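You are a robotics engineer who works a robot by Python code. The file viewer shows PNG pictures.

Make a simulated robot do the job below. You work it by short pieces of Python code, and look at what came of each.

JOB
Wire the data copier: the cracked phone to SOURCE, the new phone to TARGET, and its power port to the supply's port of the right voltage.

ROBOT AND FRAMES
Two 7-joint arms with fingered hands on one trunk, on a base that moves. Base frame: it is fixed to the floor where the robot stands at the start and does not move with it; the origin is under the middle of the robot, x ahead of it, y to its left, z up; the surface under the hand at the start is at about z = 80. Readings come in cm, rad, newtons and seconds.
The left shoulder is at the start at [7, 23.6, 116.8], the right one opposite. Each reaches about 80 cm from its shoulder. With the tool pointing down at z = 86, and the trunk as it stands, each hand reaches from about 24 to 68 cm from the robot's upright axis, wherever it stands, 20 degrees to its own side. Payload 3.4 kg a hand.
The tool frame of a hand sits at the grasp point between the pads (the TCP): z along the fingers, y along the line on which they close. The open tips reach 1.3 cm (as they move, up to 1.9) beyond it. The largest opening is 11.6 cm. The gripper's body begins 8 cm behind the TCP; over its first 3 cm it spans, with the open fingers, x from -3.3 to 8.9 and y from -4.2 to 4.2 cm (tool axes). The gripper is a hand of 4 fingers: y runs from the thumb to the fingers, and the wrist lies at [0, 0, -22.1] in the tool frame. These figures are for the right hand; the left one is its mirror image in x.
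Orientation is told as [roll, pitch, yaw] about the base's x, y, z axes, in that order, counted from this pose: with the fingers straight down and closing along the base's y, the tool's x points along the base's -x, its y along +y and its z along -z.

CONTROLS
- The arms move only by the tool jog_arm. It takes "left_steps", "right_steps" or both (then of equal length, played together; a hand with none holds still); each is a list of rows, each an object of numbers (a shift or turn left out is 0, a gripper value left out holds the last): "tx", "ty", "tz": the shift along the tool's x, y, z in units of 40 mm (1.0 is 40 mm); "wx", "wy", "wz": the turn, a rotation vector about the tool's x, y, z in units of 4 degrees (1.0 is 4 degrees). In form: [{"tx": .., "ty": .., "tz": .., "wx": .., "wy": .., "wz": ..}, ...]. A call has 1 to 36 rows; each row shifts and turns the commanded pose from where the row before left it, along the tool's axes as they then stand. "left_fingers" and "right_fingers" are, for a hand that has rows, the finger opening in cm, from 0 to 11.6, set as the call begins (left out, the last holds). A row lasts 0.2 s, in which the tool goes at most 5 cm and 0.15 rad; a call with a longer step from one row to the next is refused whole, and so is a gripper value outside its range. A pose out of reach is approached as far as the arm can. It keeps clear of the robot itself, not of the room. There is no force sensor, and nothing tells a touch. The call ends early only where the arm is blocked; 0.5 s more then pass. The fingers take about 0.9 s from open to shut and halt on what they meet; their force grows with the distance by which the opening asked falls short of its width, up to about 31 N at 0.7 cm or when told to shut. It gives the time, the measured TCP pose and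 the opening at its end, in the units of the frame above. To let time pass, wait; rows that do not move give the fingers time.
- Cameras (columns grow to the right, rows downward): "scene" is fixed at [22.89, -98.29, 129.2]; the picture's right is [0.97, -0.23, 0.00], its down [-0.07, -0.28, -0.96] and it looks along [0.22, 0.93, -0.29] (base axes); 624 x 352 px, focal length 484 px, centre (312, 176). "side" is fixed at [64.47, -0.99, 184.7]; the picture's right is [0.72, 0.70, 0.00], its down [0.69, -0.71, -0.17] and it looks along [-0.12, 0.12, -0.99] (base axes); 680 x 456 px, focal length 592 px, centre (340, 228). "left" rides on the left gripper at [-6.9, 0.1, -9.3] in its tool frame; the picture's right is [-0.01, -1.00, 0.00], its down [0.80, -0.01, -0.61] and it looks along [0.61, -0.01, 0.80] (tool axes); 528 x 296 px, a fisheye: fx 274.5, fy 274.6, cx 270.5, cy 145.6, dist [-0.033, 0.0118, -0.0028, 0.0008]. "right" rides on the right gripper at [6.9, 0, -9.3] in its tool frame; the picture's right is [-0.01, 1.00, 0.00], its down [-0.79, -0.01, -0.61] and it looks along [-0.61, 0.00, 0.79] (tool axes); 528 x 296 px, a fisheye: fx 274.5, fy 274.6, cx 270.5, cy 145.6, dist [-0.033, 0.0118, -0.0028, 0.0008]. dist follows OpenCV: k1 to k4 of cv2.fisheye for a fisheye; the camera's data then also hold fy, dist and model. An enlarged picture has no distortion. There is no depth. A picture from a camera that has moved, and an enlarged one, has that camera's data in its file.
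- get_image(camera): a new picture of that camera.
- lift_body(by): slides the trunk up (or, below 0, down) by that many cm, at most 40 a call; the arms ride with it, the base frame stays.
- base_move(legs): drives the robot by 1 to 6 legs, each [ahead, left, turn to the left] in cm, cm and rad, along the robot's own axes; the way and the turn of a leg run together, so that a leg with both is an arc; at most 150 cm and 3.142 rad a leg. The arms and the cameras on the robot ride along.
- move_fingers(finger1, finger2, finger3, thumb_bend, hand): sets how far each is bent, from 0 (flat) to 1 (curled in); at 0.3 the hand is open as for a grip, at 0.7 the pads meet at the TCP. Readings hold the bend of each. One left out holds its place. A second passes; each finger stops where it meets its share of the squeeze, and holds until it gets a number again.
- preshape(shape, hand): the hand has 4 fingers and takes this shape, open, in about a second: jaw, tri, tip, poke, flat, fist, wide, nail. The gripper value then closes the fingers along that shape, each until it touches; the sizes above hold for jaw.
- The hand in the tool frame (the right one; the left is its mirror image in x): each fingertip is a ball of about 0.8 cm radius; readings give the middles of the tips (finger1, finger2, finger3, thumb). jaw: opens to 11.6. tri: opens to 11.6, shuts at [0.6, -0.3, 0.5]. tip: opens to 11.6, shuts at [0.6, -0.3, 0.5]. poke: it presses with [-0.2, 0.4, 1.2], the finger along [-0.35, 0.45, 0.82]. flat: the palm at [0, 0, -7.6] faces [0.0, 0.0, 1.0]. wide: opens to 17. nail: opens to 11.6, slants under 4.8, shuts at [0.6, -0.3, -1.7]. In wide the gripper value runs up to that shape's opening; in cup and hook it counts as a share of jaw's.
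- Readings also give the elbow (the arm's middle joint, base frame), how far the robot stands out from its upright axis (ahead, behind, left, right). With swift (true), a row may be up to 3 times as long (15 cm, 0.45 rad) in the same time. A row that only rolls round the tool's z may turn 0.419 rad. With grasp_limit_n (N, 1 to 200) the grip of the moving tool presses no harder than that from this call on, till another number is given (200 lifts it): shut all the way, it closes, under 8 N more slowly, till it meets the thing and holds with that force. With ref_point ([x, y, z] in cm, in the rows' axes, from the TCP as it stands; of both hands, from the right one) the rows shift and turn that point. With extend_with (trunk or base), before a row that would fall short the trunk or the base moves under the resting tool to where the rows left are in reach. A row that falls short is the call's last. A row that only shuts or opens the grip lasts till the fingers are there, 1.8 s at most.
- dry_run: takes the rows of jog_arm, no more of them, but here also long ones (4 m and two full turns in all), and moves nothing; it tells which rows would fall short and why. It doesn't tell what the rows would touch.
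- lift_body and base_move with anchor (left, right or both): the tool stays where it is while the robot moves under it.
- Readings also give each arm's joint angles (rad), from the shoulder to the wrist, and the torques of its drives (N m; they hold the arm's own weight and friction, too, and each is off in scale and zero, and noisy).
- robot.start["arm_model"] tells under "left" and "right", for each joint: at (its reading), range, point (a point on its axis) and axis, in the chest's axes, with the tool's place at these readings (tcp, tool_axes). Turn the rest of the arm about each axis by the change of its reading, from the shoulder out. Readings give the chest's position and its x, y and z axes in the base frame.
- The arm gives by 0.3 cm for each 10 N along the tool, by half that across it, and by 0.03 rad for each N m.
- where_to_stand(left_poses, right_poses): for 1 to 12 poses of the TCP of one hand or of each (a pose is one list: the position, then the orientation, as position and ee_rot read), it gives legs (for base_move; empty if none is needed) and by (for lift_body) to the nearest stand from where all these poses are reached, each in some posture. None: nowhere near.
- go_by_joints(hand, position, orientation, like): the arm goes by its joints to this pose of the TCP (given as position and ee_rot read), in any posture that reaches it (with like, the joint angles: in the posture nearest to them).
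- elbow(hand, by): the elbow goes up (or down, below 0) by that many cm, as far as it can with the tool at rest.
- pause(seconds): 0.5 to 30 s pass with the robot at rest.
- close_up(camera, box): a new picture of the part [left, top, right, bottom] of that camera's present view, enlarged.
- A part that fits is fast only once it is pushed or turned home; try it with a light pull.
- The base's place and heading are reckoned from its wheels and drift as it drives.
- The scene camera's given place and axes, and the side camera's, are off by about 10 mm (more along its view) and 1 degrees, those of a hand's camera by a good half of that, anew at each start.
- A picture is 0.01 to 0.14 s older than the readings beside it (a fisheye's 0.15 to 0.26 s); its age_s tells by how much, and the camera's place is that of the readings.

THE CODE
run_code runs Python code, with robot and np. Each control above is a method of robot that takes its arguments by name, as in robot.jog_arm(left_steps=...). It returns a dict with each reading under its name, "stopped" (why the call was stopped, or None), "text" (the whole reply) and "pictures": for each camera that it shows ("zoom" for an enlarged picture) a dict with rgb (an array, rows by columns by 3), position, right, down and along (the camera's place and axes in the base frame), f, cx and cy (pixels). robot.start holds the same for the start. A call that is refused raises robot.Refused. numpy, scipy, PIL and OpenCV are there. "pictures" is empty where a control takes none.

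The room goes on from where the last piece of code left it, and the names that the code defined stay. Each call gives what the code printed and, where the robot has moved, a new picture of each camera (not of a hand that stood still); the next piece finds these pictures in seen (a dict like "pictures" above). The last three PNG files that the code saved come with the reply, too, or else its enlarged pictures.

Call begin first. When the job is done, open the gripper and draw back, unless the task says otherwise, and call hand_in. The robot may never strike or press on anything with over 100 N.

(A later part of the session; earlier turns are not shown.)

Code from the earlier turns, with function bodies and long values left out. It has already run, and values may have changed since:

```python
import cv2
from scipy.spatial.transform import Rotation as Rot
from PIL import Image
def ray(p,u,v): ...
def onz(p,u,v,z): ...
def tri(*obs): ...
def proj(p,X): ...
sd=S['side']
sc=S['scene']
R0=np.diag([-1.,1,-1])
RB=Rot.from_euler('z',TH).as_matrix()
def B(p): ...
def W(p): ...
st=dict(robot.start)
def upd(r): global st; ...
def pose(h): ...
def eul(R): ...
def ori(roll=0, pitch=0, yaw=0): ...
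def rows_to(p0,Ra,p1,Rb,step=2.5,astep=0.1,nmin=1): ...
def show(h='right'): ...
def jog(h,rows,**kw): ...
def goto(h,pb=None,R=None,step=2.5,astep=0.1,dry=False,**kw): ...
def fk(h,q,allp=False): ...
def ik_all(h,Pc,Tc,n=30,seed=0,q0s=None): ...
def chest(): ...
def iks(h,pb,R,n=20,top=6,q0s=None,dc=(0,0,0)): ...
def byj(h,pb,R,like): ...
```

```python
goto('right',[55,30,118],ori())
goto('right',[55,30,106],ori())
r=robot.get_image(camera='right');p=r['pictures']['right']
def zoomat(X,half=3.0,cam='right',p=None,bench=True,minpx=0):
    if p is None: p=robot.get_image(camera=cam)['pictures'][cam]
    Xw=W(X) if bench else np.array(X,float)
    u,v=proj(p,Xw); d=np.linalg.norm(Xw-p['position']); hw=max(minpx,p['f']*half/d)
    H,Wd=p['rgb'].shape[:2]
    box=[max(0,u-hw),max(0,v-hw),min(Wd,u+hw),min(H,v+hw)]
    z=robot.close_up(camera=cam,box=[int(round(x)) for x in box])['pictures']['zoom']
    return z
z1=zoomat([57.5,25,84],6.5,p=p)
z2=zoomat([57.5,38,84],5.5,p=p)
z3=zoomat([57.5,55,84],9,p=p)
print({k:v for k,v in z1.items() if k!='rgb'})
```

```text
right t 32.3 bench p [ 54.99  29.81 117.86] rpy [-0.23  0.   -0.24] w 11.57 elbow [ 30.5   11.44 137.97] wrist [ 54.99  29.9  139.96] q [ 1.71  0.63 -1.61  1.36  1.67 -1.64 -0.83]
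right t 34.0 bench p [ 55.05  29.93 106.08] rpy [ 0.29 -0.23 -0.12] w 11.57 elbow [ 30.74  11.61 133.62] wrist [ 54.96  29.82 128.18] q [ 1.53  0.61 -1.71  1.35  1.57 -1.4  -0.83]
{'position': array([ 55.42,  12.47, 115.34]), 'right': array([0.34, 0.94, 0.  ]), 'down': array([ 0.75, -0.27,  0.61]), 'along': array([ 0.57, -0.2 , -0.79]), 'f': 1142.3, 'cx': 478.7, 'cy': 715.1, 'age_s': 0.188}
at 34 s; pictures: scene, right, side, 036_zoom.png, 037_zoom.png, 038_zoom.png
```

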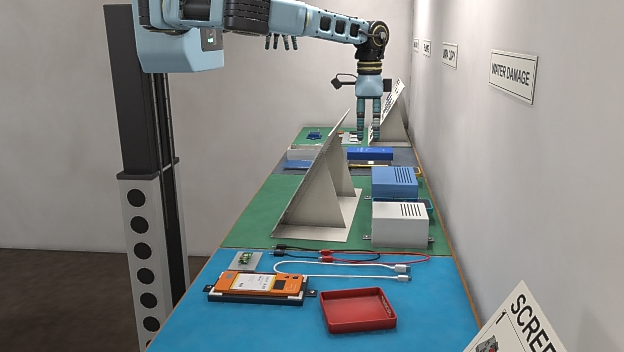

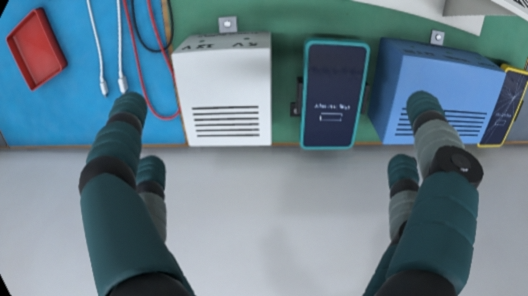

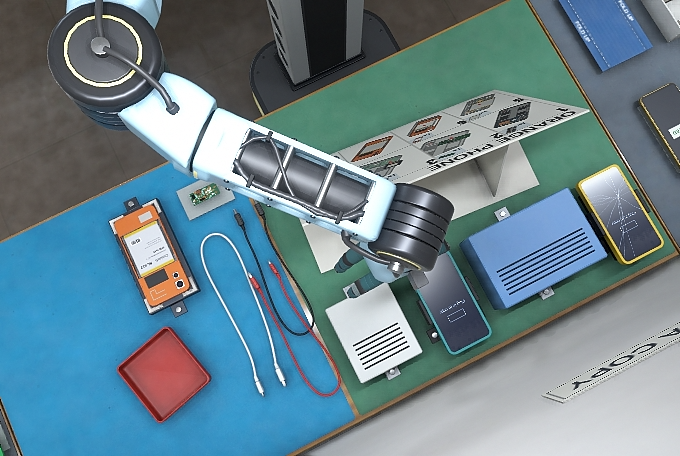

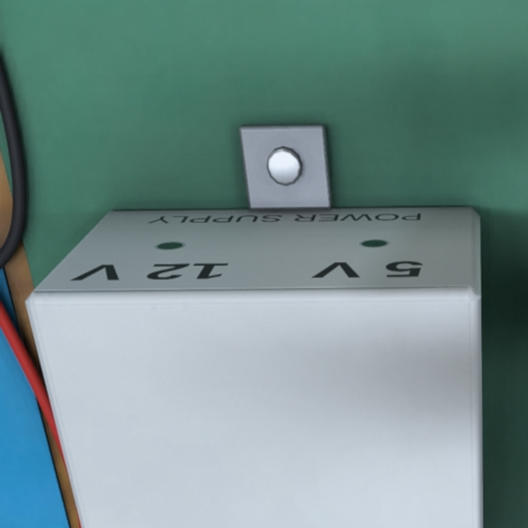

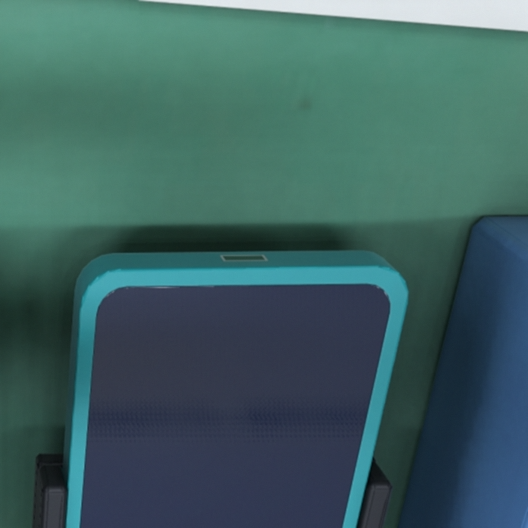

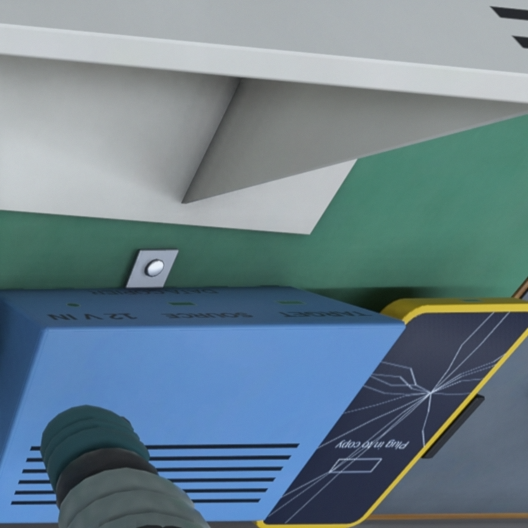

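```python
V1=dict(psu=z1,newp=z2,cop=z3,full=p)
goto('right',[55,30,118],ori())
upd(robot.base_move(legs=[[0,-20,0]]));show()
goto('right',[52,6,118],ori())
goto('right',[52,6,100],ori())
p=robot.get_image(camera='right')['pictures']['right']
zw=zoomat([64.5,5.5,81],4.5,p=p)
zr=zoomat([47,11.5,81],4.5,p=p)
```

```text
right t 35.6 bench p [ 55.16  30.18 118.18] rpy [0.11 0.11 0.39] w 11.57 elbow [ 30.48  11.79 138.26] wrist [ 55.2   30.13 140.28] q [ 1.71  0.62 -1.62  1.35  1.68 -1.63 -0.84]
right t 37.7 bench p [ 55.25  10.17 118.07] rpy [-0.11  0.29  0.39] w 11.57 elbow [ 30.75  -7.93 138.63] wrist [ 55.36  10.22 140.17] q [ 1.71  0.61 -1.62  1.34  1.68 -1.63 -0.84]
right t 38.8 bench p [ 52.01   6.25 117.93] rpy [-0.23 -0.11 -0.01] w 11.57 elbow [ 27.74 -12.21 138.14] wrist [ 51.96   6.34 140.03] q [ 1.71  0.81 -1.61  1.55  1.66 -1.64 -0.82]
right t 40.9 bench p [ 52.04   6.25 100.18] rpy [0.06 0.   0.05] w 11.57 elbow [ 28.36 -11.34 131.23] wrist [ 52.04   6.23 122.28] q [ 1.42  0.76 -1.75  1.47  1.49 -1.28 -0.83]
at 41 s; pictures: scene, right, left, side, 045_zoom.png, 046_zoom.png
```

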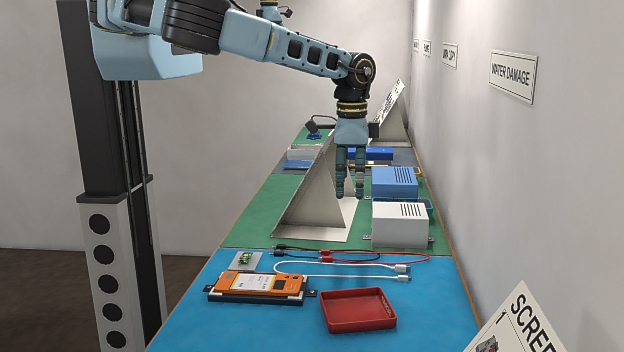

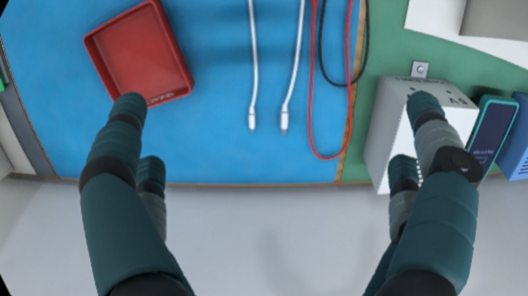

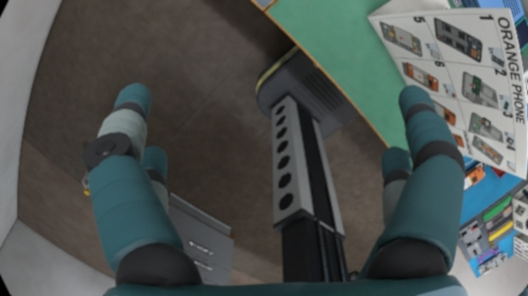

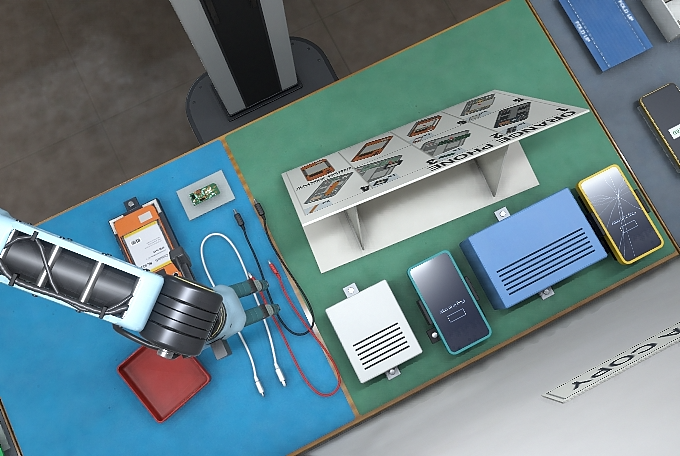

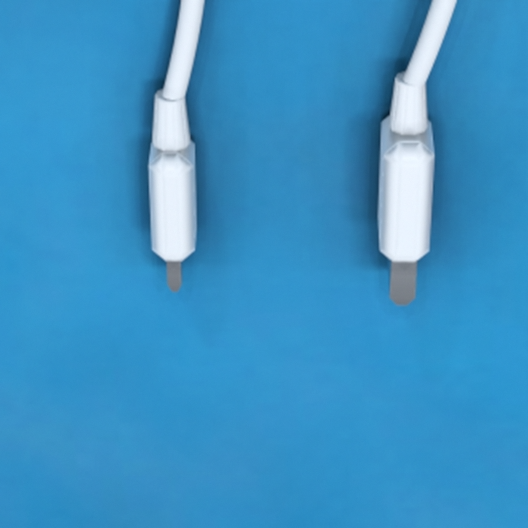

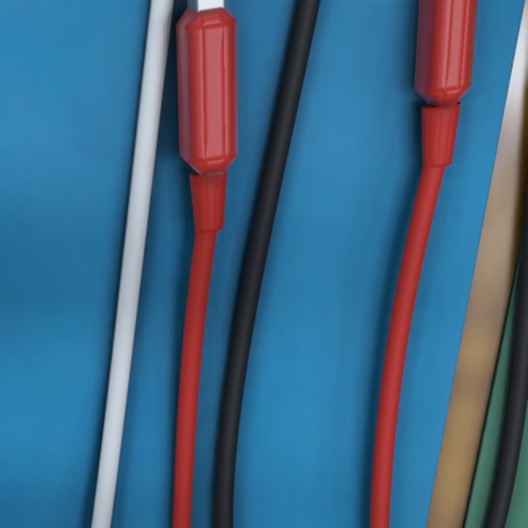

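```python
V2=dict(w=zw,r=zr,full=p)
goto('right',[36,9,100],ori())
goto('right',[36,9,90],ori())
p=robot.get_image(camera='right')['pictures']['right']
zr1=zoomat([46.5,9.7,81],2.5,p=p)
zr2=zoomat([46.5,14,81],2.5,p=p)
zb=zoomat([35.5,14.5,81],3.5,p=p)
```

```text
right t 43.0 bench p [35.81  8.7  99.98] rpy [ 0.06 -0.11  0.05] w 11.57 elbow [ 22.32 -17.19 131.81] wrist [ 35.76   8.68 122.08] q [ 1.42  1.06 -1.87  2.19  1.25 -1.27 -0.38]
right t 44.3 bench p [36.24  9.17 89.94] rpy [0.06 0.06 0.05] w 11.57 elbow [ 24.17 -14.19 127.45] wrist [ 36.27   9.15 112.04] q [ 1.22  0.91 -1.93  1.94  1.09 -1.08 -0.37]
at 44 s; pictures: scene, right, side, 051_zoom.png, 052_zoom.png, 053_zoom.png
```

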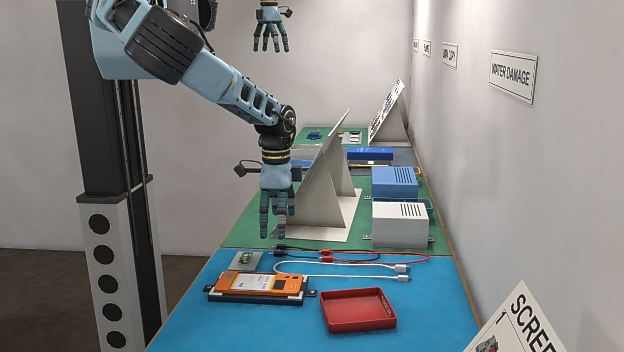

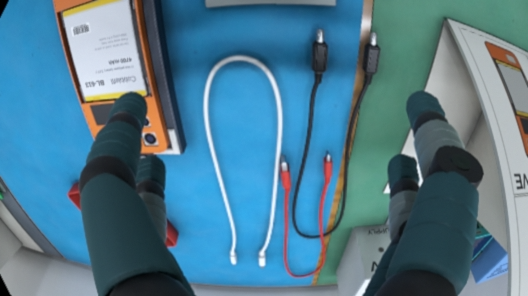

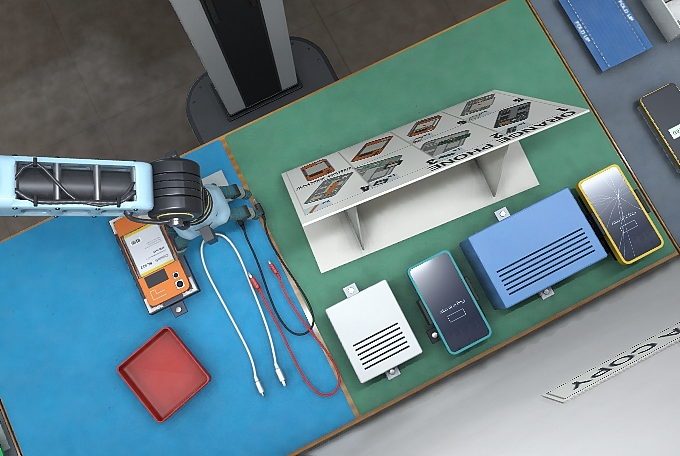

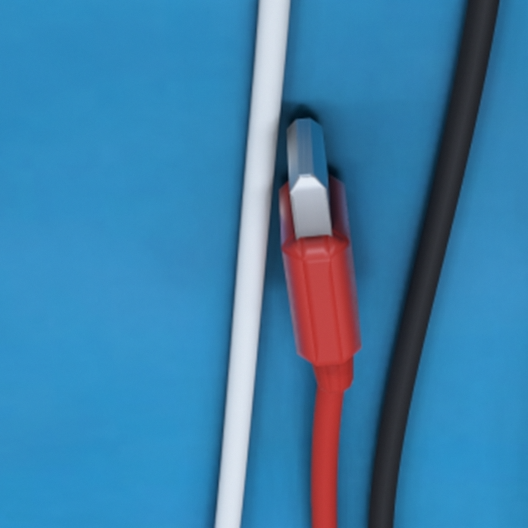

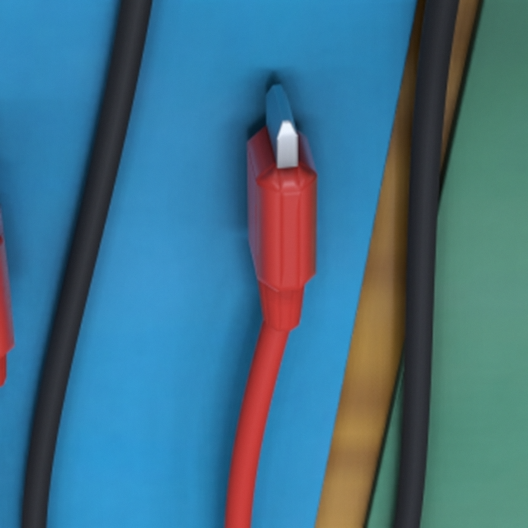

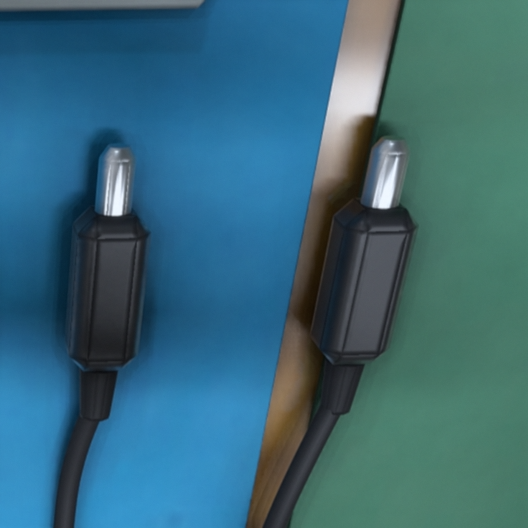

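```python
V3=dict(r1=zr1,r2=zr2,b=zb,full=p)
goto('right',[40,3,100],ori())
def tips(h='right'): print(st[h+'_shape'],'w',st[h+'_gripper_width'],'bend',st[h+'_bend'],'tips',st[h+'_fingertips'])
def grip(w,h='right',n=1,**kw):
    r=upd(robot.jog_arm(**{h+'_steps':[{'tx':0}]*n,h+'_fingers':float(w)},**kw));tips(h);return r
ims=[]
for shp in ['tip','tri','nail']:
    upd(robot.preshape(shape=shp,hand='right'));tips()
    for w in (4,1.5):
        grip(w)
    a=robot.get_image(camera='right')['pictures']['right']['rgb']
    z=zoomat([40,3,110],15,cam='scene')['rgb']
    ims.append(np.hstack([cv2.resize(a,(628,352)),z[:352,:352] if z.shape[1]==352 else cv2.resize(z,(624,352))]))
Image.fromarray(np.vstack(ims)).save('a.png')
```

```text
right t 46.0 bench p [39.72  2.91 99.77] rpy [0.17 0.   0.05] w 11.57 elbow [ 20.47 -18.41 132.46] wrist [ 39.72   2.85 121.87] q [ 1.44  1.15 -1.84  2.03  1.33 -1.24 -0.64]
tip w 11.57 bend [0.3, 0.3, 0.3, 0.3] tips [[1.87, 6.6, 0.49], [-1.86, 6.63, 0.52], [-1.86, -6.64, 0.46], [1.85, -6.6, 0.57]]
tip w 4.13 bend [0.56, 0.56, 0.56, 0.55] tips [[1.93, 2.81, 0.5], [-1.88, 2.83, 0.42], [-1.93, -2.82, 0.39], [1.83, -2.77, 0.37]]
tip w 1.31 bend [0.71, 0.71, 0.71, 0.66] tips [[1.89, 0.77, 0.17], [-1.91, 0.77, 0.25], [-1.85, -0.78, 0.19], [1.88, -1.12, 0.29]]
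tri w 11.63 bend [0.31, 0.31, 0.31, 0.3] tips [[1.94, 6.43, 0.49], [-1.89, 6.36, 0.56], [-1.84, -6.4, 0.58], [1.92, -6.58, 0.44]]
tri w 4.0 bend [0.57, 0.57, 0.57, 0.56] tips [[1.88, 2.76, 0.33], [-1.9, 2.78, 0.31], [-1.93, -2.66, 0.4], [1.9, -2.8, 0.53]]
tri w 1.52 bend [0.68, 0.68, 0.68, 0.65] tips [[1.83, 1.13, 0.24], [-1.89, 1.21, 0.34], [-1.95, -1.23, 0.31], [1.93, -1.44, 0.43]]
nail w 11.48 bend [0.31, 0.31, 0.31, 0.3] tips [[1.9, 6.41, 0.49], [-1.91, 6.34, 0.54], [-1.84, -6.37, 0.53], [1.9, -6.56, 0.42]]
nail w 4.03 bend [0.61, 0.61, 0.61, 0.48] tips [[1.91, 2.59, -1.57], [-1.92, 2.58, -1.6], [-1.88, -2.59, -1.65], [1.93, -2.51, -1.55]]
nail w 1.46 bend [0.71, 0.71, 0.71, 0.48] tips [[1.89, 1.5, -1.77], [-1.97, 1.58, -1.85], [-1.96, -1.46, -1.75], [1.86, -1.45, -1.66]]
at 58 s; pictures: scene, right, side, a.png
```

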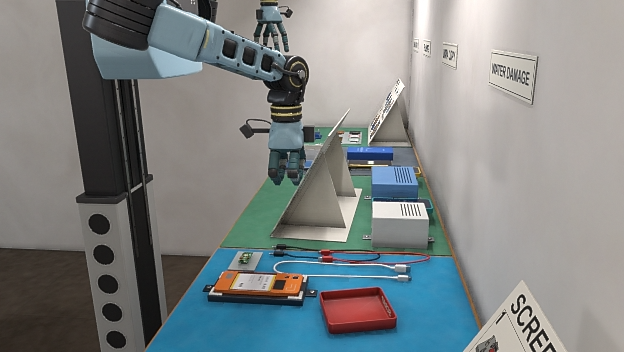

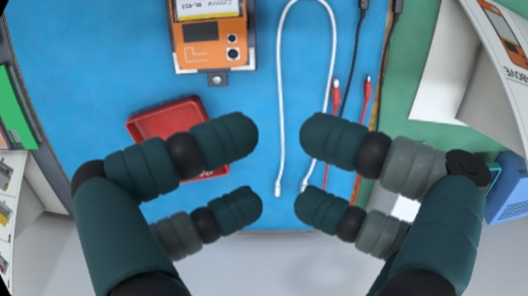

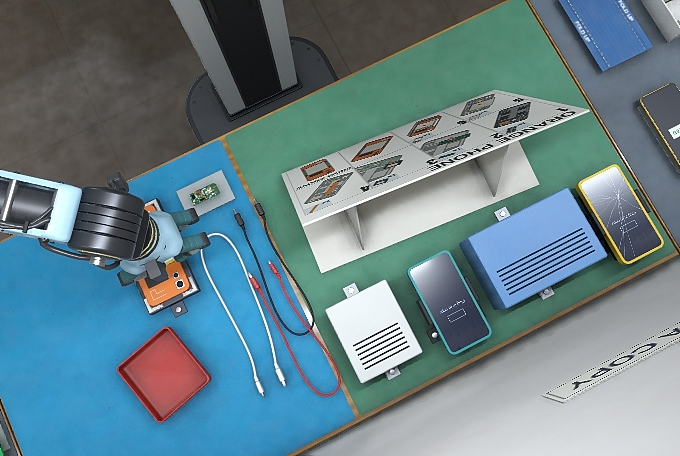

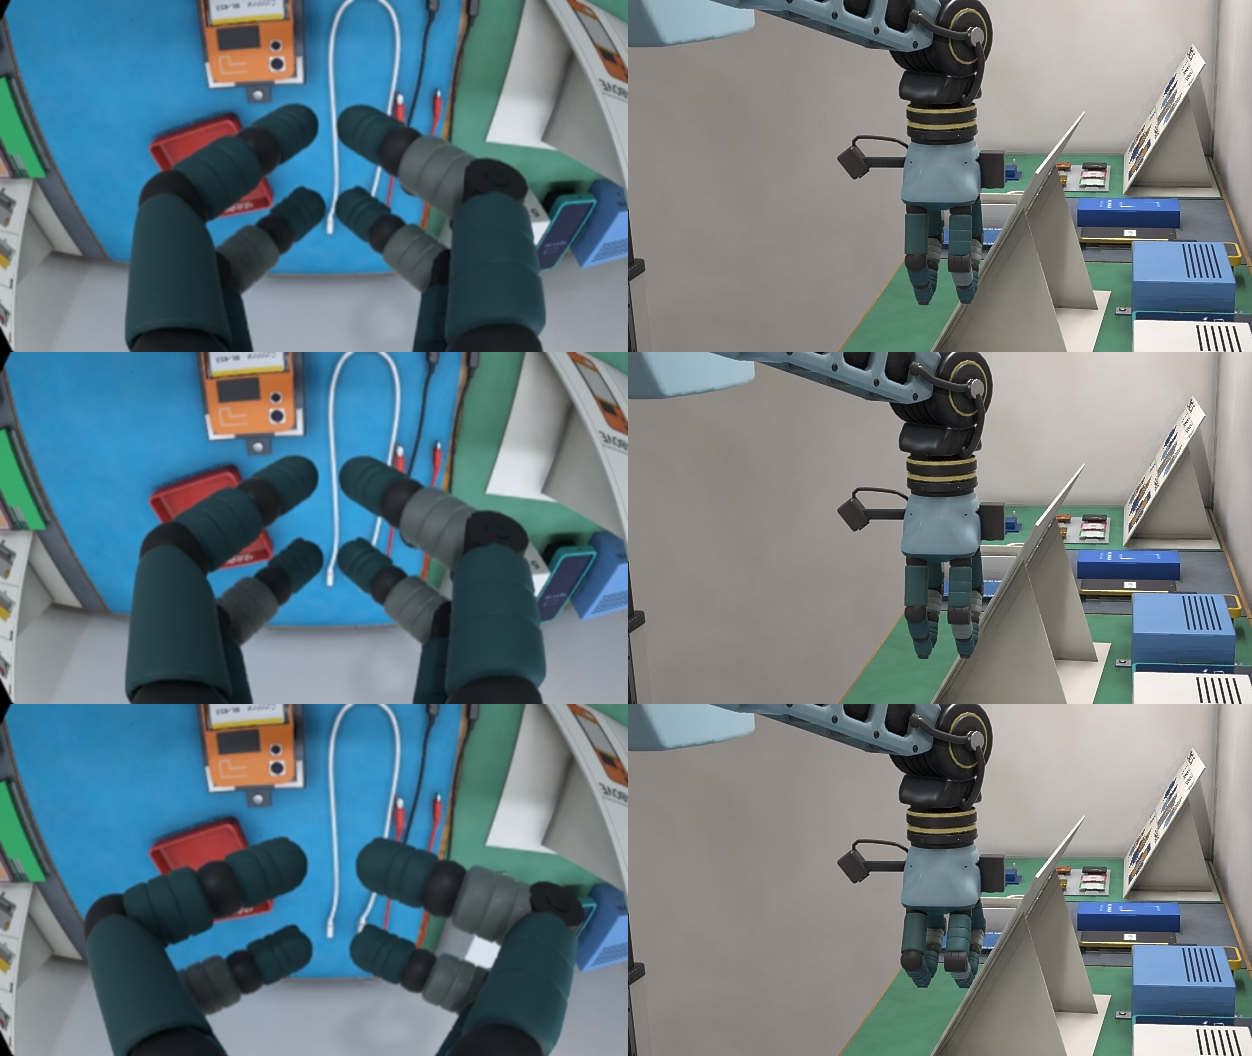

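```python
goto('right',[42,-8,104],ori(0,0,80))
ims=[]
for shp,w in [('nail',1.5),('nail',0),('jaw',1.5),('jaw',0),('tip',1.5),('tip',0)]:
    if st['right_shape']!=shp: upd(robot.preshape(shape=shp,hand='right'))
    grip(w)
    P,R=pose('right')
    z=zoomat(B(P)+[0,0,3],7,cam='scene')['rgb']
    h,w_=z.shape[:2]
    ims.append(cv2.resize(z[:,(w_-h)//2:(w_+h)//2],(420,420)))
Image.fromarray(np.vstack([np.hstack(ims[0::2]),np.hstack(ims[1::2])])).save('a.png')
```

```text
right t 61.9 bench p [ 42.05  -8.07 104.11] rpy [ 0.29 -0.06 79.92] w 1.46 elbow [ 15.39 -20.72 134.06] wrist [ 42.16  -8.12 126.21] q [ 1.49  1.36 -1.75  1.88  1.48 -1.33 -2.43]
nail w 1.46 bend [0.71, 0.71, 0.71, 0.48] tips [[1.89, 1.53, -1.69], [-1.8, 1.48, -1.66], [-1.96, -1.46, -1.75], [1.86, -1.45, -1.66]]
nail w 0.01 bend [0.77, 0.77, 0.77, 0.56] tips [[1.82, 0.55, -1.95], [-1.91, 0.34, -1.95], [-1.83, -0.6, -1.79], [1.93, -0.43, -1.96]]
jaw w 1.5 bend [0.65, 0.65, 0.65, 0.65] tips [[1.86, 1.57, 0.49], [-1.89, 1.64, 0.47], [-1.87, -1.46, 0.43], [1.87, -1.52, 0.5]]
jaw w 0.0 bend [0.71, 0.72, 0.72, 0.7] tips [[1.9, 0.64, 0.36], [-1.88, 0.5, 0.4], [-1.95, -0.42, 0.33], [1.94, -0.22, 0.34]]
tip w 1.64 bend [0.66, 0.66, 0.66, 0.64] tips [[1.95, 1.55, 0.4], [-1.88, 1.41, 0.4], [-1.94, -1.35, 0.36], [1.79, -1.5, 0.46]]
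tip w 0.0 bend [0.71, 0.71, 0.72, 0.73] tips [[1.86, 0.47, 0.4], [-1.96, 0.48, 0.43], [-1.89, -0.41, 0.35], [1.96, -0.37, 0.32]]
at 73 s; pictures: scene, right, side, a.png
```

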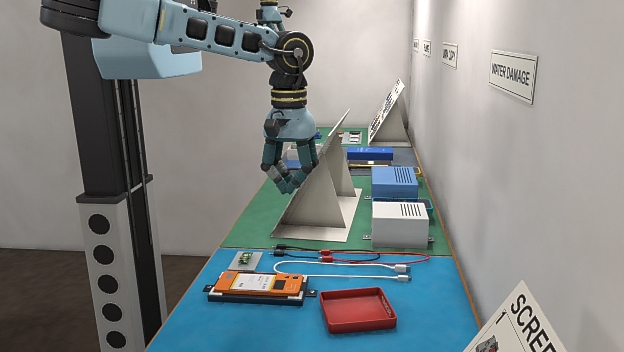

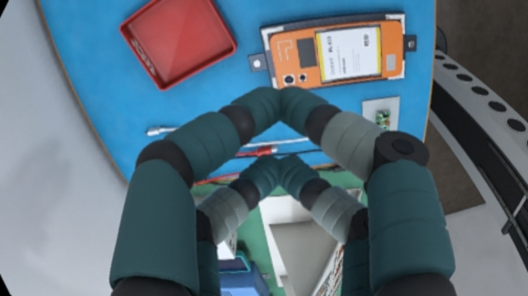

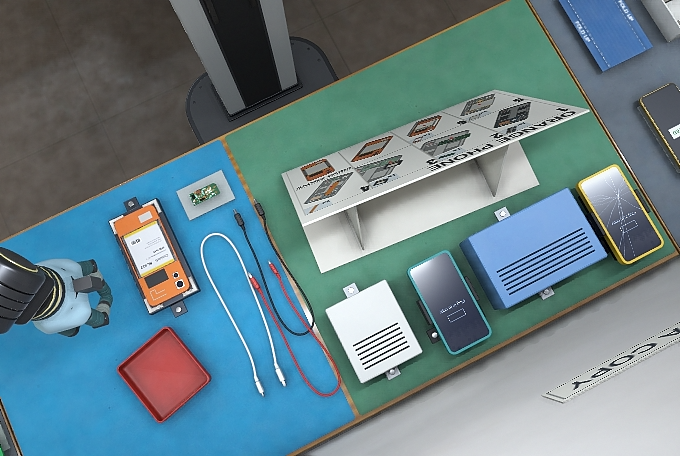

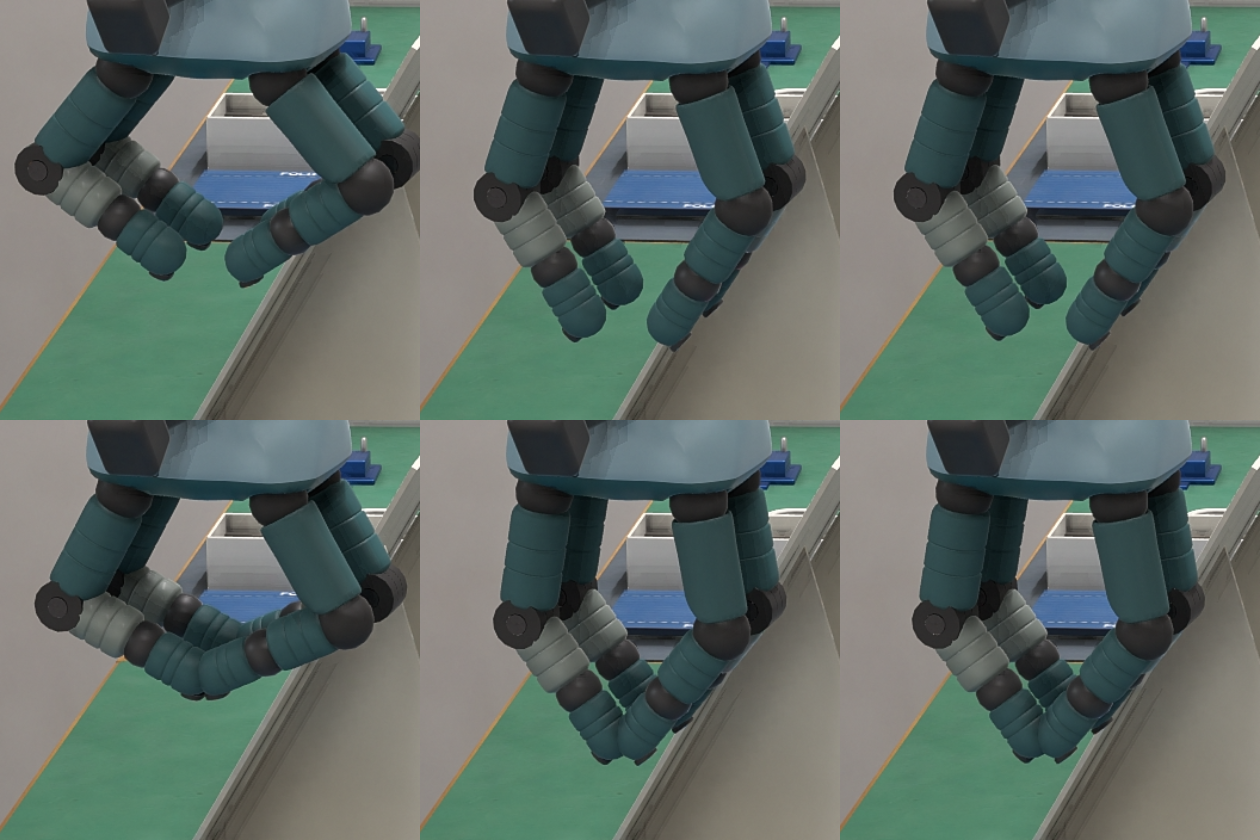

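```python
upd(robot.preshape(shape='jaw',hand='right'))
grip(5)
goto('right',[46,0,118],ori(0,0,86))
goto('right',[47.5,28,118],ori(0,0,86),dry=True)
goto('right',[47.5,28,118],ori(0,0,86))
goto('right',[47.5,28,111],ori(0,0,86))
```

```text
jaw w 4.9 bend [0.54, 0.53, 0.54, 0.53] tips [[1.85, 3.12, 0.52], [-1.91, 3.2, 0.43], [-1.95, -3.25, 0.42], [1.81, -3.23, 0.42]]
right t 77.6 bench p [ 46.25   0.05 118.25] rpy [-0.06  0.17 85.99] w 4.94 elbow [ 21.35 -17.7  137.88] wrist [ 46.24   0.12 140.35] q [ 1.76  1.11 -1.64  1.83  1.68 -1.65 -2.35]
every row is in reach
right fingertips at the last pose, as now bent (base frame): [[50.2, 10.3, 117.4], [51.6, 13.8, 117.5], [57.6, 11.2, 117.6], [56.1, 7.7, 117.5]]
right t 80.7 bench p [ 47.17  27.95 117.91] rpy [-0.23 -0.17 85.99] w 4.94 elbow [ 33.22   0.41 139.09] wrist [ 47.08  27.89 140.01] q [ 1.73  0.29 -1.62  1.5   1.72 -1.57 -1.86]
right t 82.5 bench p [ 47.47  28.06 110.93] rpy [-0.06  0.   85.93] w 4.94 elbow [ 33.67   0.58 136.46] wrist [ 47.45  28.06 133.03] q [ 1.63  0.28 -1.71  1.49  1.64 -1.46 -1.86]
at 82 s; pictures: scene, right, side
```

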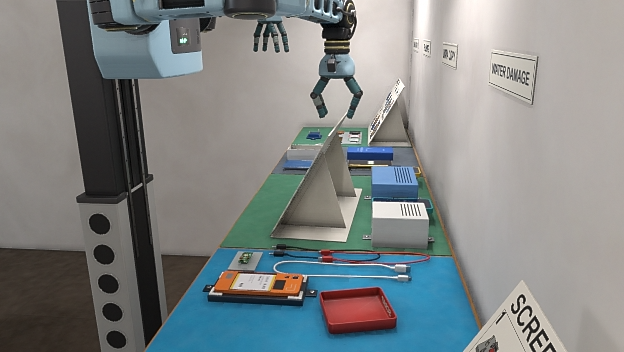

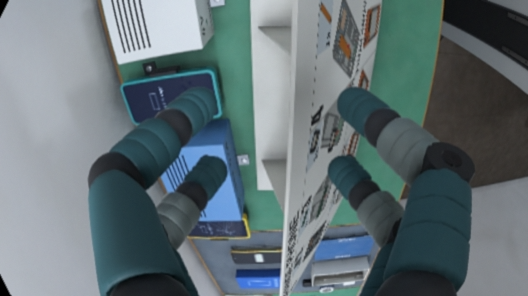

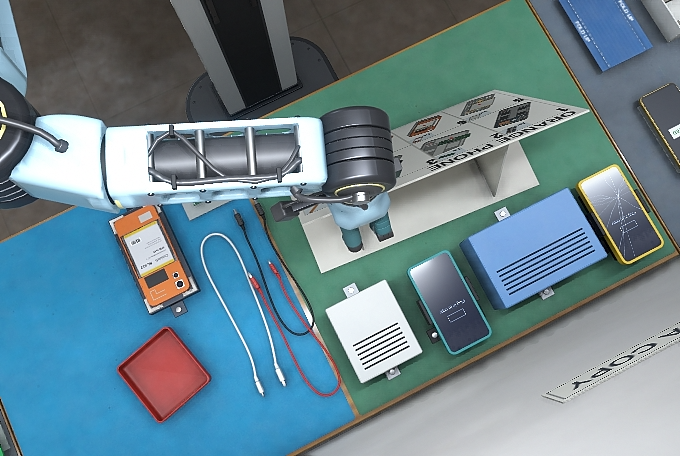

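```python
p=seen['right']
for uv in [(298,2),(293,100),(286,200),(281,280),(318,2),(309,100),(298,200),(288,280)]:
    print(uv,B(onz(p,*uv,106.2)))
print(B(tri((p,258,190),(sd,539,185),(sc,362,189))[0]))
def orit(tilt,yaw):
    # yaw about the vertical, then lean the wrist toward the wall by tilt (about the sign's edge)
    ax=Rot.from_euler('z',-4,degrees=True).apply([0,1,0])
    return RB@Rot.from_rotvec(np.radians(tilt)*ax).as_matrix()@Rot.from_euler('z',yaw,degrees=True).as_matrix()@R0
Rg=orit(25,86);print(RB.T@Rg)
goto('right',[49,28,110],Rg,dry=True)
```

```text
(298, 2) [ 45.82  23.   106.2 ]
(293, 100) [ 46.33  28.62 106.2 ]
(286, 200) [ 47.12  37.16 106.2 ]
(281, 280) [ 48.25  52.07 106.2 ]
(318, 2) [ 44.81  23.02 106.2 ]
(309, 100) [ 45.41  28.68 106.2 ]
(298, 200) [ 46.19  37.25 106.2 ]
(288, 280) [ 47.41  52.17 106.2 ]
[54.22 64.13 79.77]
[[-0.07 -0.9  -0.42]
 [-1.    0.06  0.03]
 [ 0.    0.42 -0.91]]
every row is in reach
right fingertips at the last pose, as now bent (base frame): [[52.0, 9.6, 111.0], [53.5, 13.1, 111.1], [58.9, 10.8, 108.4], [57.4, 7.3, 108.3]]
at 82 s; pictures: scene, side
```

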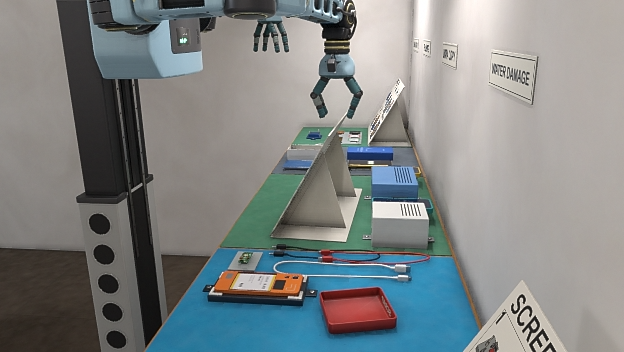

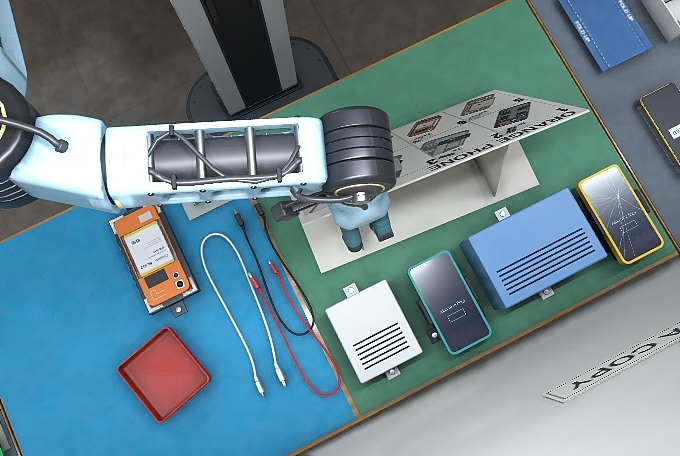

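```python
Rg=orit(29,85.5)
zt=(RB.T@Rg)[:,2]
E=np.array([46.15,28,106.0])
goto('right',E-4*zt,Rg,dry=True)
goto('right',E-4*zt,Rg)
sc0=zoomat([42,24,95],16,cam='scene')
```

```text
every row is in reach
right fingertips at the last pose, as now bent (base frame): [[51.2, 9.8, 110.7], [52.6, 13.3, 110.8], [57.8, 11.0, 107.7], [56.3, 7.5, 107.6]]
right t 84.3 bench p [ 48.25  27.9  109.6 ] rpy [29.34  0.23 85.59] w 4.94 elbow [ 34.     9.49 132.39] wrist [ 59.05  27.14 128.87] q [ 1.47 -0.05 -1.62  0.64  1.91 -1.83 -2.34]
at 84 s; pictures: scene, right, side, 109_zoom.png
```

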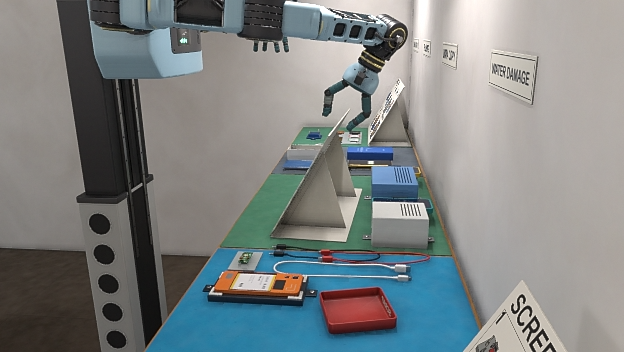

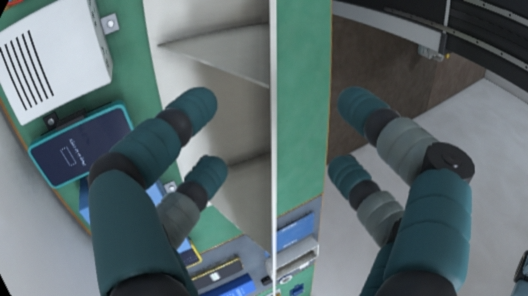

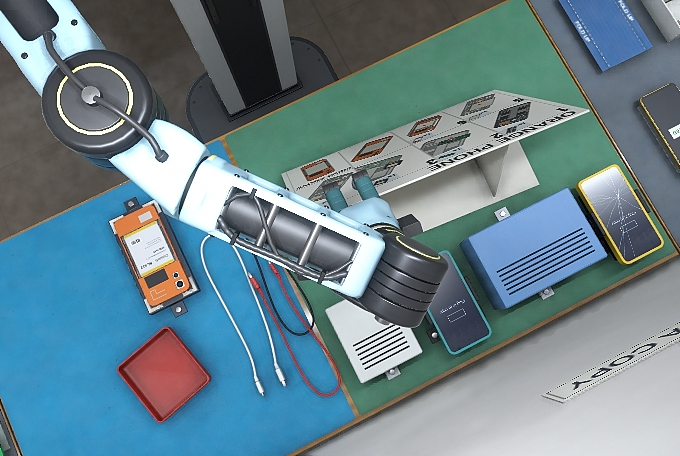

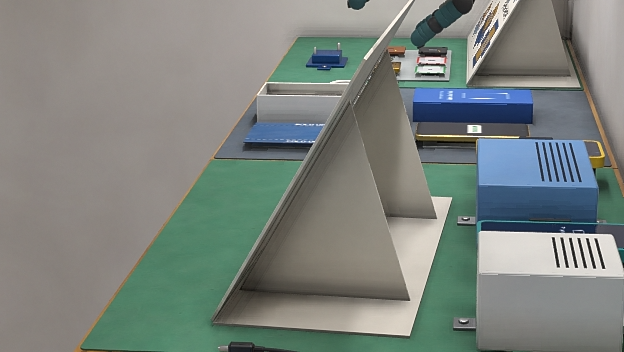

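```python
def rel(h,d,step=1.0,**kw):
    # shift by d (bench axes), relative to the commanded pose
    p0,R=pose(h); rows=rows_to(p0,R,p0+W(d),R,step)
    r=jog(h,rows,**kw); show(h); return r
rel('right',6*zt)
grip(0,grasp_limit_n=6)
box=[262,190,372,250]
s0=robot.close_up(camera='scene',box=box)['pictures']['zoom']['rgb']
print(st['right_joint torques'])
rel('right',[0,0,0.6],step=0.2)
tips();print(st['right_joint torques'])
s1=robot.close_up(camera='scene',box=box)['pictures']['zoom']['rgb']
Image.fromarray(np.vstack([s0,s1,np.clip(np.abs(s0.astype(int)-s1)*4,0,255).astype('uint8')])).save('a.png')
```

```text
right t 86.1 bench p [ 45.44  27.97 104.46] rpy [29.05  0.23 85.65] w 4.94 elbow [ 34.11   7.24 130.16] wrist [ 56.14  27.23 123.78] q [ 1.41  0.05 -1.69  0.86  1.92 -1.69 -2.25]
jaw w 0.42 bend [0.7, 0.69, 0.7, 0.69] tips [[1.89, 0.71, 0.43], [-1.92, 1.12, 0.21], [-1.91, -0.8, 0.32], [1.86, -0.88, 0.37]]
[13.68, -0.51, 5.2, 0.28, 0.32, -0.35, -0.03]
right t 89.5 bench p [ 45.34  27.96 105.05] rpy [29.05  0.34 85.59] w 0.42 elbow [ 33.65   6.76 130.28] wrist [ 56.05  27.25 124.37] q [ 1.41  0.06 -1.68  0.88  1.92 -1.69 -2.24]
jaw w 0.42 bend [0.71, 0.7, 0.71, 0.69] tips [[1.89, 0.71, 0.43], [-1.9, 0.87, 0.2], [-1.86, -0.65, 0.24], [1.86, -0.88, 0.37]]
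[15.02, -0.02, 5.64, 0.51, 0.36, -0.47, 0.0]
at 90 s; pictures: scene, right, side, a.png
```

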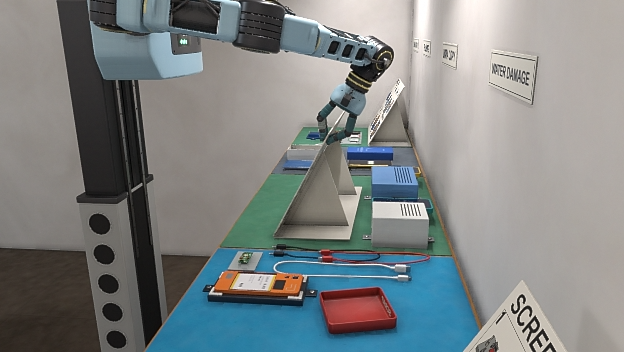

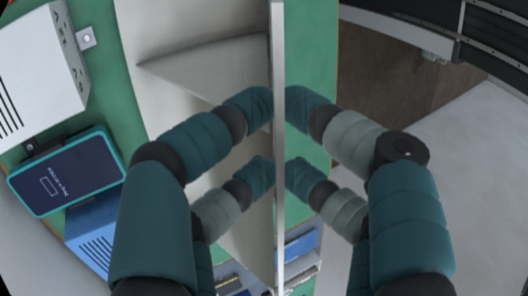

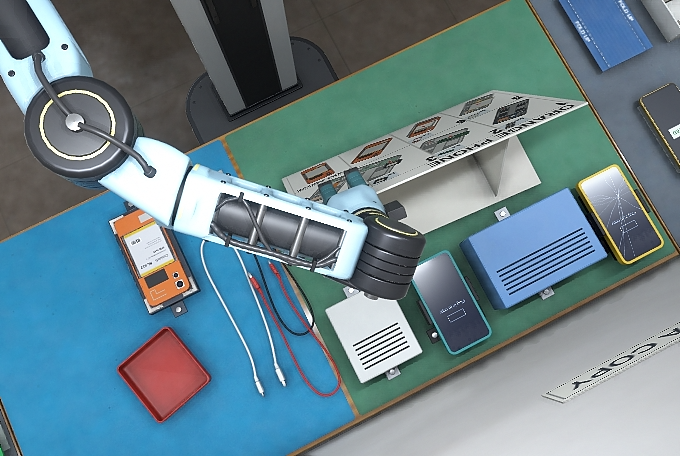

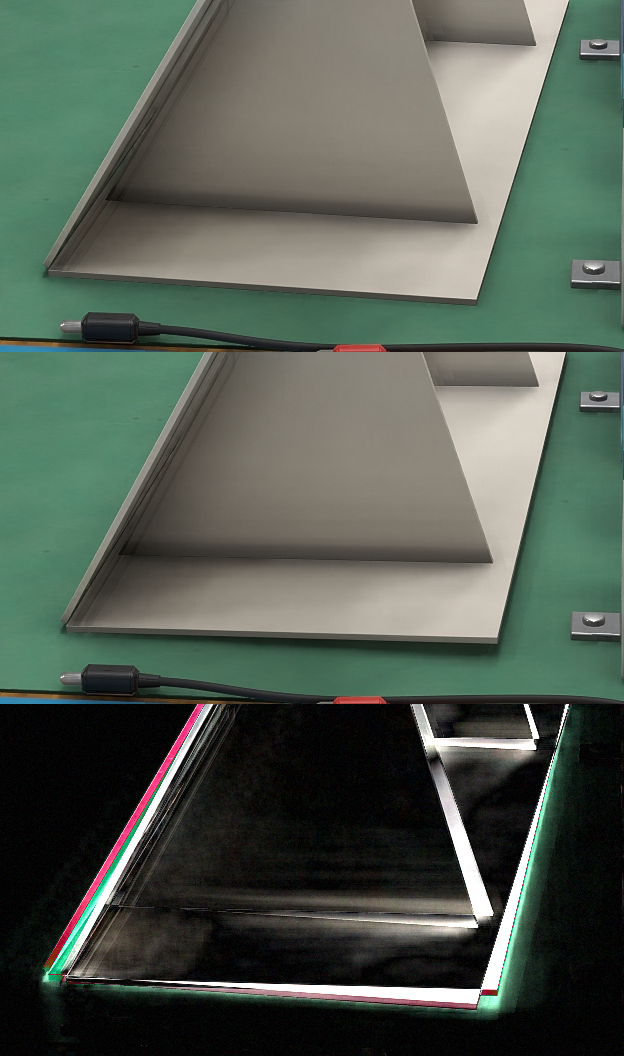

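```python
rel('right',[0.7,0,-0.55],step=0.2)
grip(5)
rel('right',-7*zt+[0,0,2],step=2)
upd(robot.base_move(legs=[[0,15,0]]));show()
print(st['robot x, y, heading'],B(list(st['robot x, y, heading'][:2])+[0]))
```

```text
right t 91.0 bench p [ 45.94  28.2  104.43] rpy [29.16  0.34 85.59] w 0.41 elbow [ 33.85   7.99 130.01] wrist [ 56.69  27.49 123.73] q [ 1.4   0.02 -1.68  0.79  1.92 -1.71 -2.28]
jaw w 4.96 bend [0.53, 0.54, 0.53, 0.52] tips [[1.89, 3.3, 0.59], [-1.88, 3.21, 0.45], [-1.94, -3.13, 0.54], [1.92, -3.33, 0.43]]
right t 94.8 bench p [ 49.47  27.84 112.4 ] rpy [29.05  0.23 85.65] w 4.96 elbow [ 33.48  11.4  133.36] wrist [ 60.17  27.11 131.72] q [ 1.52 -0.11 -1.61  0.51  1.91 -1.9  -2.39]
right t 96.8 bench p [ 49.31  42.88 112.56] rpy [29.11  0.4  85.82] w 4.96 elbow [ 33.62  26.47 133.35] wrist [ 60.04  42.23 131.87] q [ 1.52 -0.12 -1.61  0.5   1.91 -1.9  -2.39]
[14.11, 41.44, -0.332] [-0.38 43.77  0.  ]
at 97 s; pictures: scene, right, left, side
```

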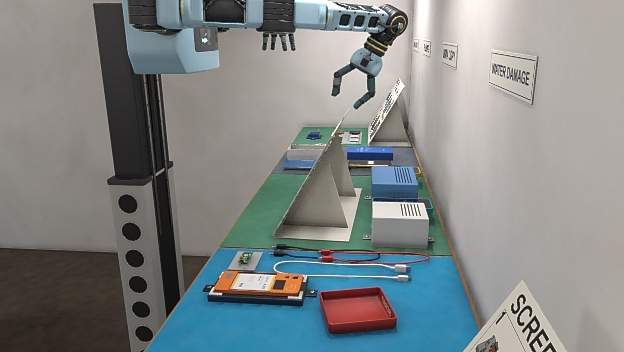

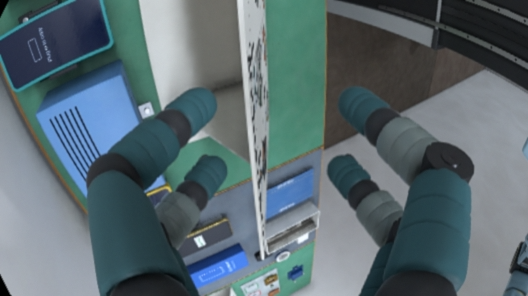

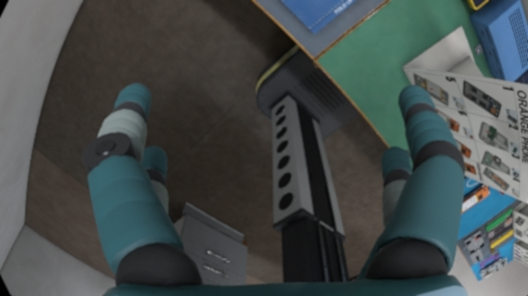

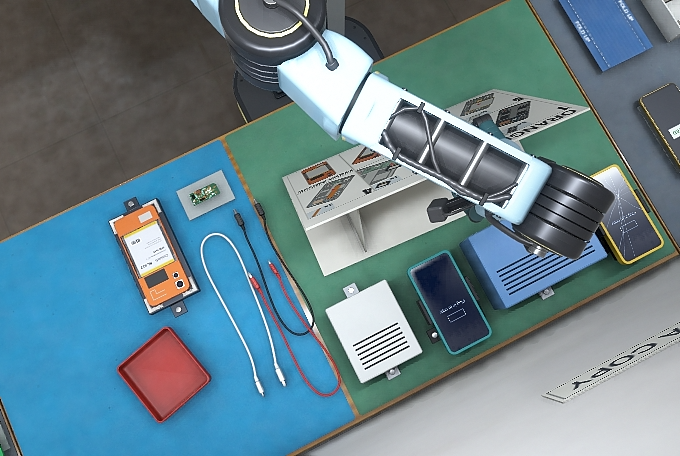

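```python
p=seen['right']
for uv in [(241,2),(248,100),(257,200),(263,255)]:
    print(uv,B(onz(p,uv[0]-5,uv[1],106.1)))
Rg=orit(29,86);zt=(RB.T@Rg)[:,2]
E=np.array([47.6,43,106.0])
goto('right',E-4*zt,Rg)
```

```text
(241, 2) [ 47.52  38.07 106.1 ]
(248, 100) [ 47.91  44.27 106.1 ]
(257, 200) [ 48.55  53.63 106.1 ]
(263, 255) [ 49.17  62.98 106.1 ]
right t 97.9 bench p [ 49.52  42.73 109.38] rpy [29.11 -0.34 85.65] w 4.96 elbow [ 33.3   27.53 132.23] wrist [ 60.23  41.8  128.69] q [ 1.47 -0.16 -1.61  0.41  1.87 -1.86 -2.46]
at 98 s; pictures: scene, right, side
```

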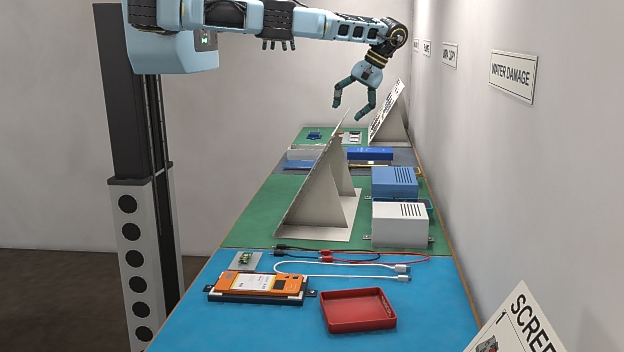

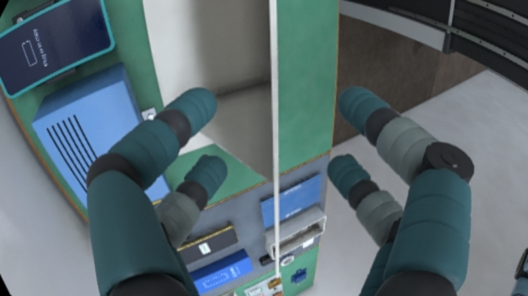

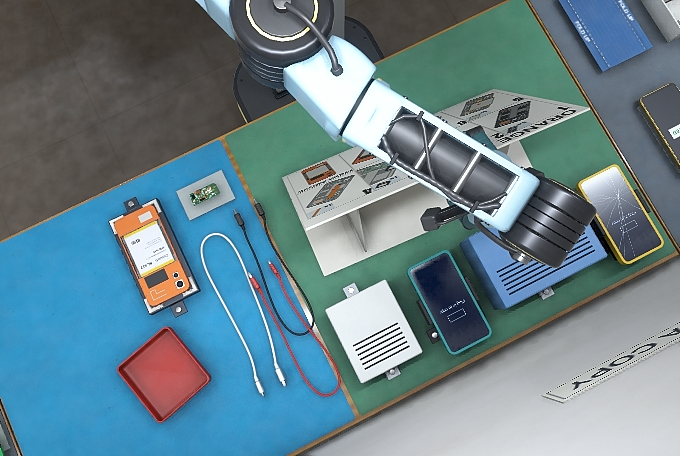

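```python
def arc(h,center_b,axis_b,deg,n,**kw):
    p0,R=pose(h);c=W(center_b);ax=W(axis_b);ax=ax/np.linalg.norm(ax);rows=[];p=p0;Rc=R
    for i in range(1,n+1):
        Q=Rot.from_rotvec(ax*np.radians(deg)*i/n).as_matrix()
        p1=c+Q@(p0-c);R1=Q@R
        rows+=rows_to(p,Rc,p1,R1,step=99,astep=9);p,Rc=p1,R1
    r=jog(h,rows,**kw);show(h);return r
rel('right',6.5*zt)
grip(0,grasp_limit_n=16)
P,R=pose('right');Pb=B(P);zt=(RB.T@R)[:,2]
piv=Pb+zt*(80.2-Pb[2])/zt[2];print(piv)
sign_pinch0=Pb.copy();sign_R0=R.copy()
ax=np.array([np.sin(np.radians(4)),np.cos(np.radians(4)),0])
arc('right',piv,ax,-17,14)
rel('right',[0,0,1.2],step=0.3);tips()
```

```text
right t 99.9 bench p [ 46.36  42.91 103.7 ] rpy [28.99 -0.4  85.71] w 4.96 elbow [ 33.37  22.81 129.14] wrist [ 57.04  41.97 123.03] q [ 1.36  0.01 -1.61  0.76  1.83 -1.72 -2.3 ]
jaw w 0.0 bend [0.71, 0.71, 0.7, 0.71] tips [[1.87, 0.49, 0.46], [-1.87, 0.6, 0.46], [-1.89, -0.71, 0.4], [1.89, -0.76, 0.42]]
[33.38 43.95 80.2 ]
right t 105.8 bench p [ 38.9   43.3  106.56] rpy [12.2  -0.34 85.88] w 0.0 elbow [ 33.68  13.87 132.56] wrist [ 43.55  42.83 128.16] q [ 1.5   0.33 -1.69  1.65  1.7  -1.46 -1.76]
right t 107.2 bench p [ 38.91  43.43 107.51] rpy [12.2  -0.4  85.88] w 0.0 elbow [ 33.65  13.89 132.85] wrist [ 43.56  42.95 129.11] q [ 1.51  0.33 -1.67  1.66  1.72 -1.48 -1.76]
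jaw w 0.0 bend [0.71, 0.71, 0.7, 0.71] tips [[1.87, 0.49, 0.46], [-1.87, 0.6, 0.46], [-1.89, -0.71, 0.4], [1.89, -0.76, 0.42]]
at 107 s; pictures: scene, right, side
```

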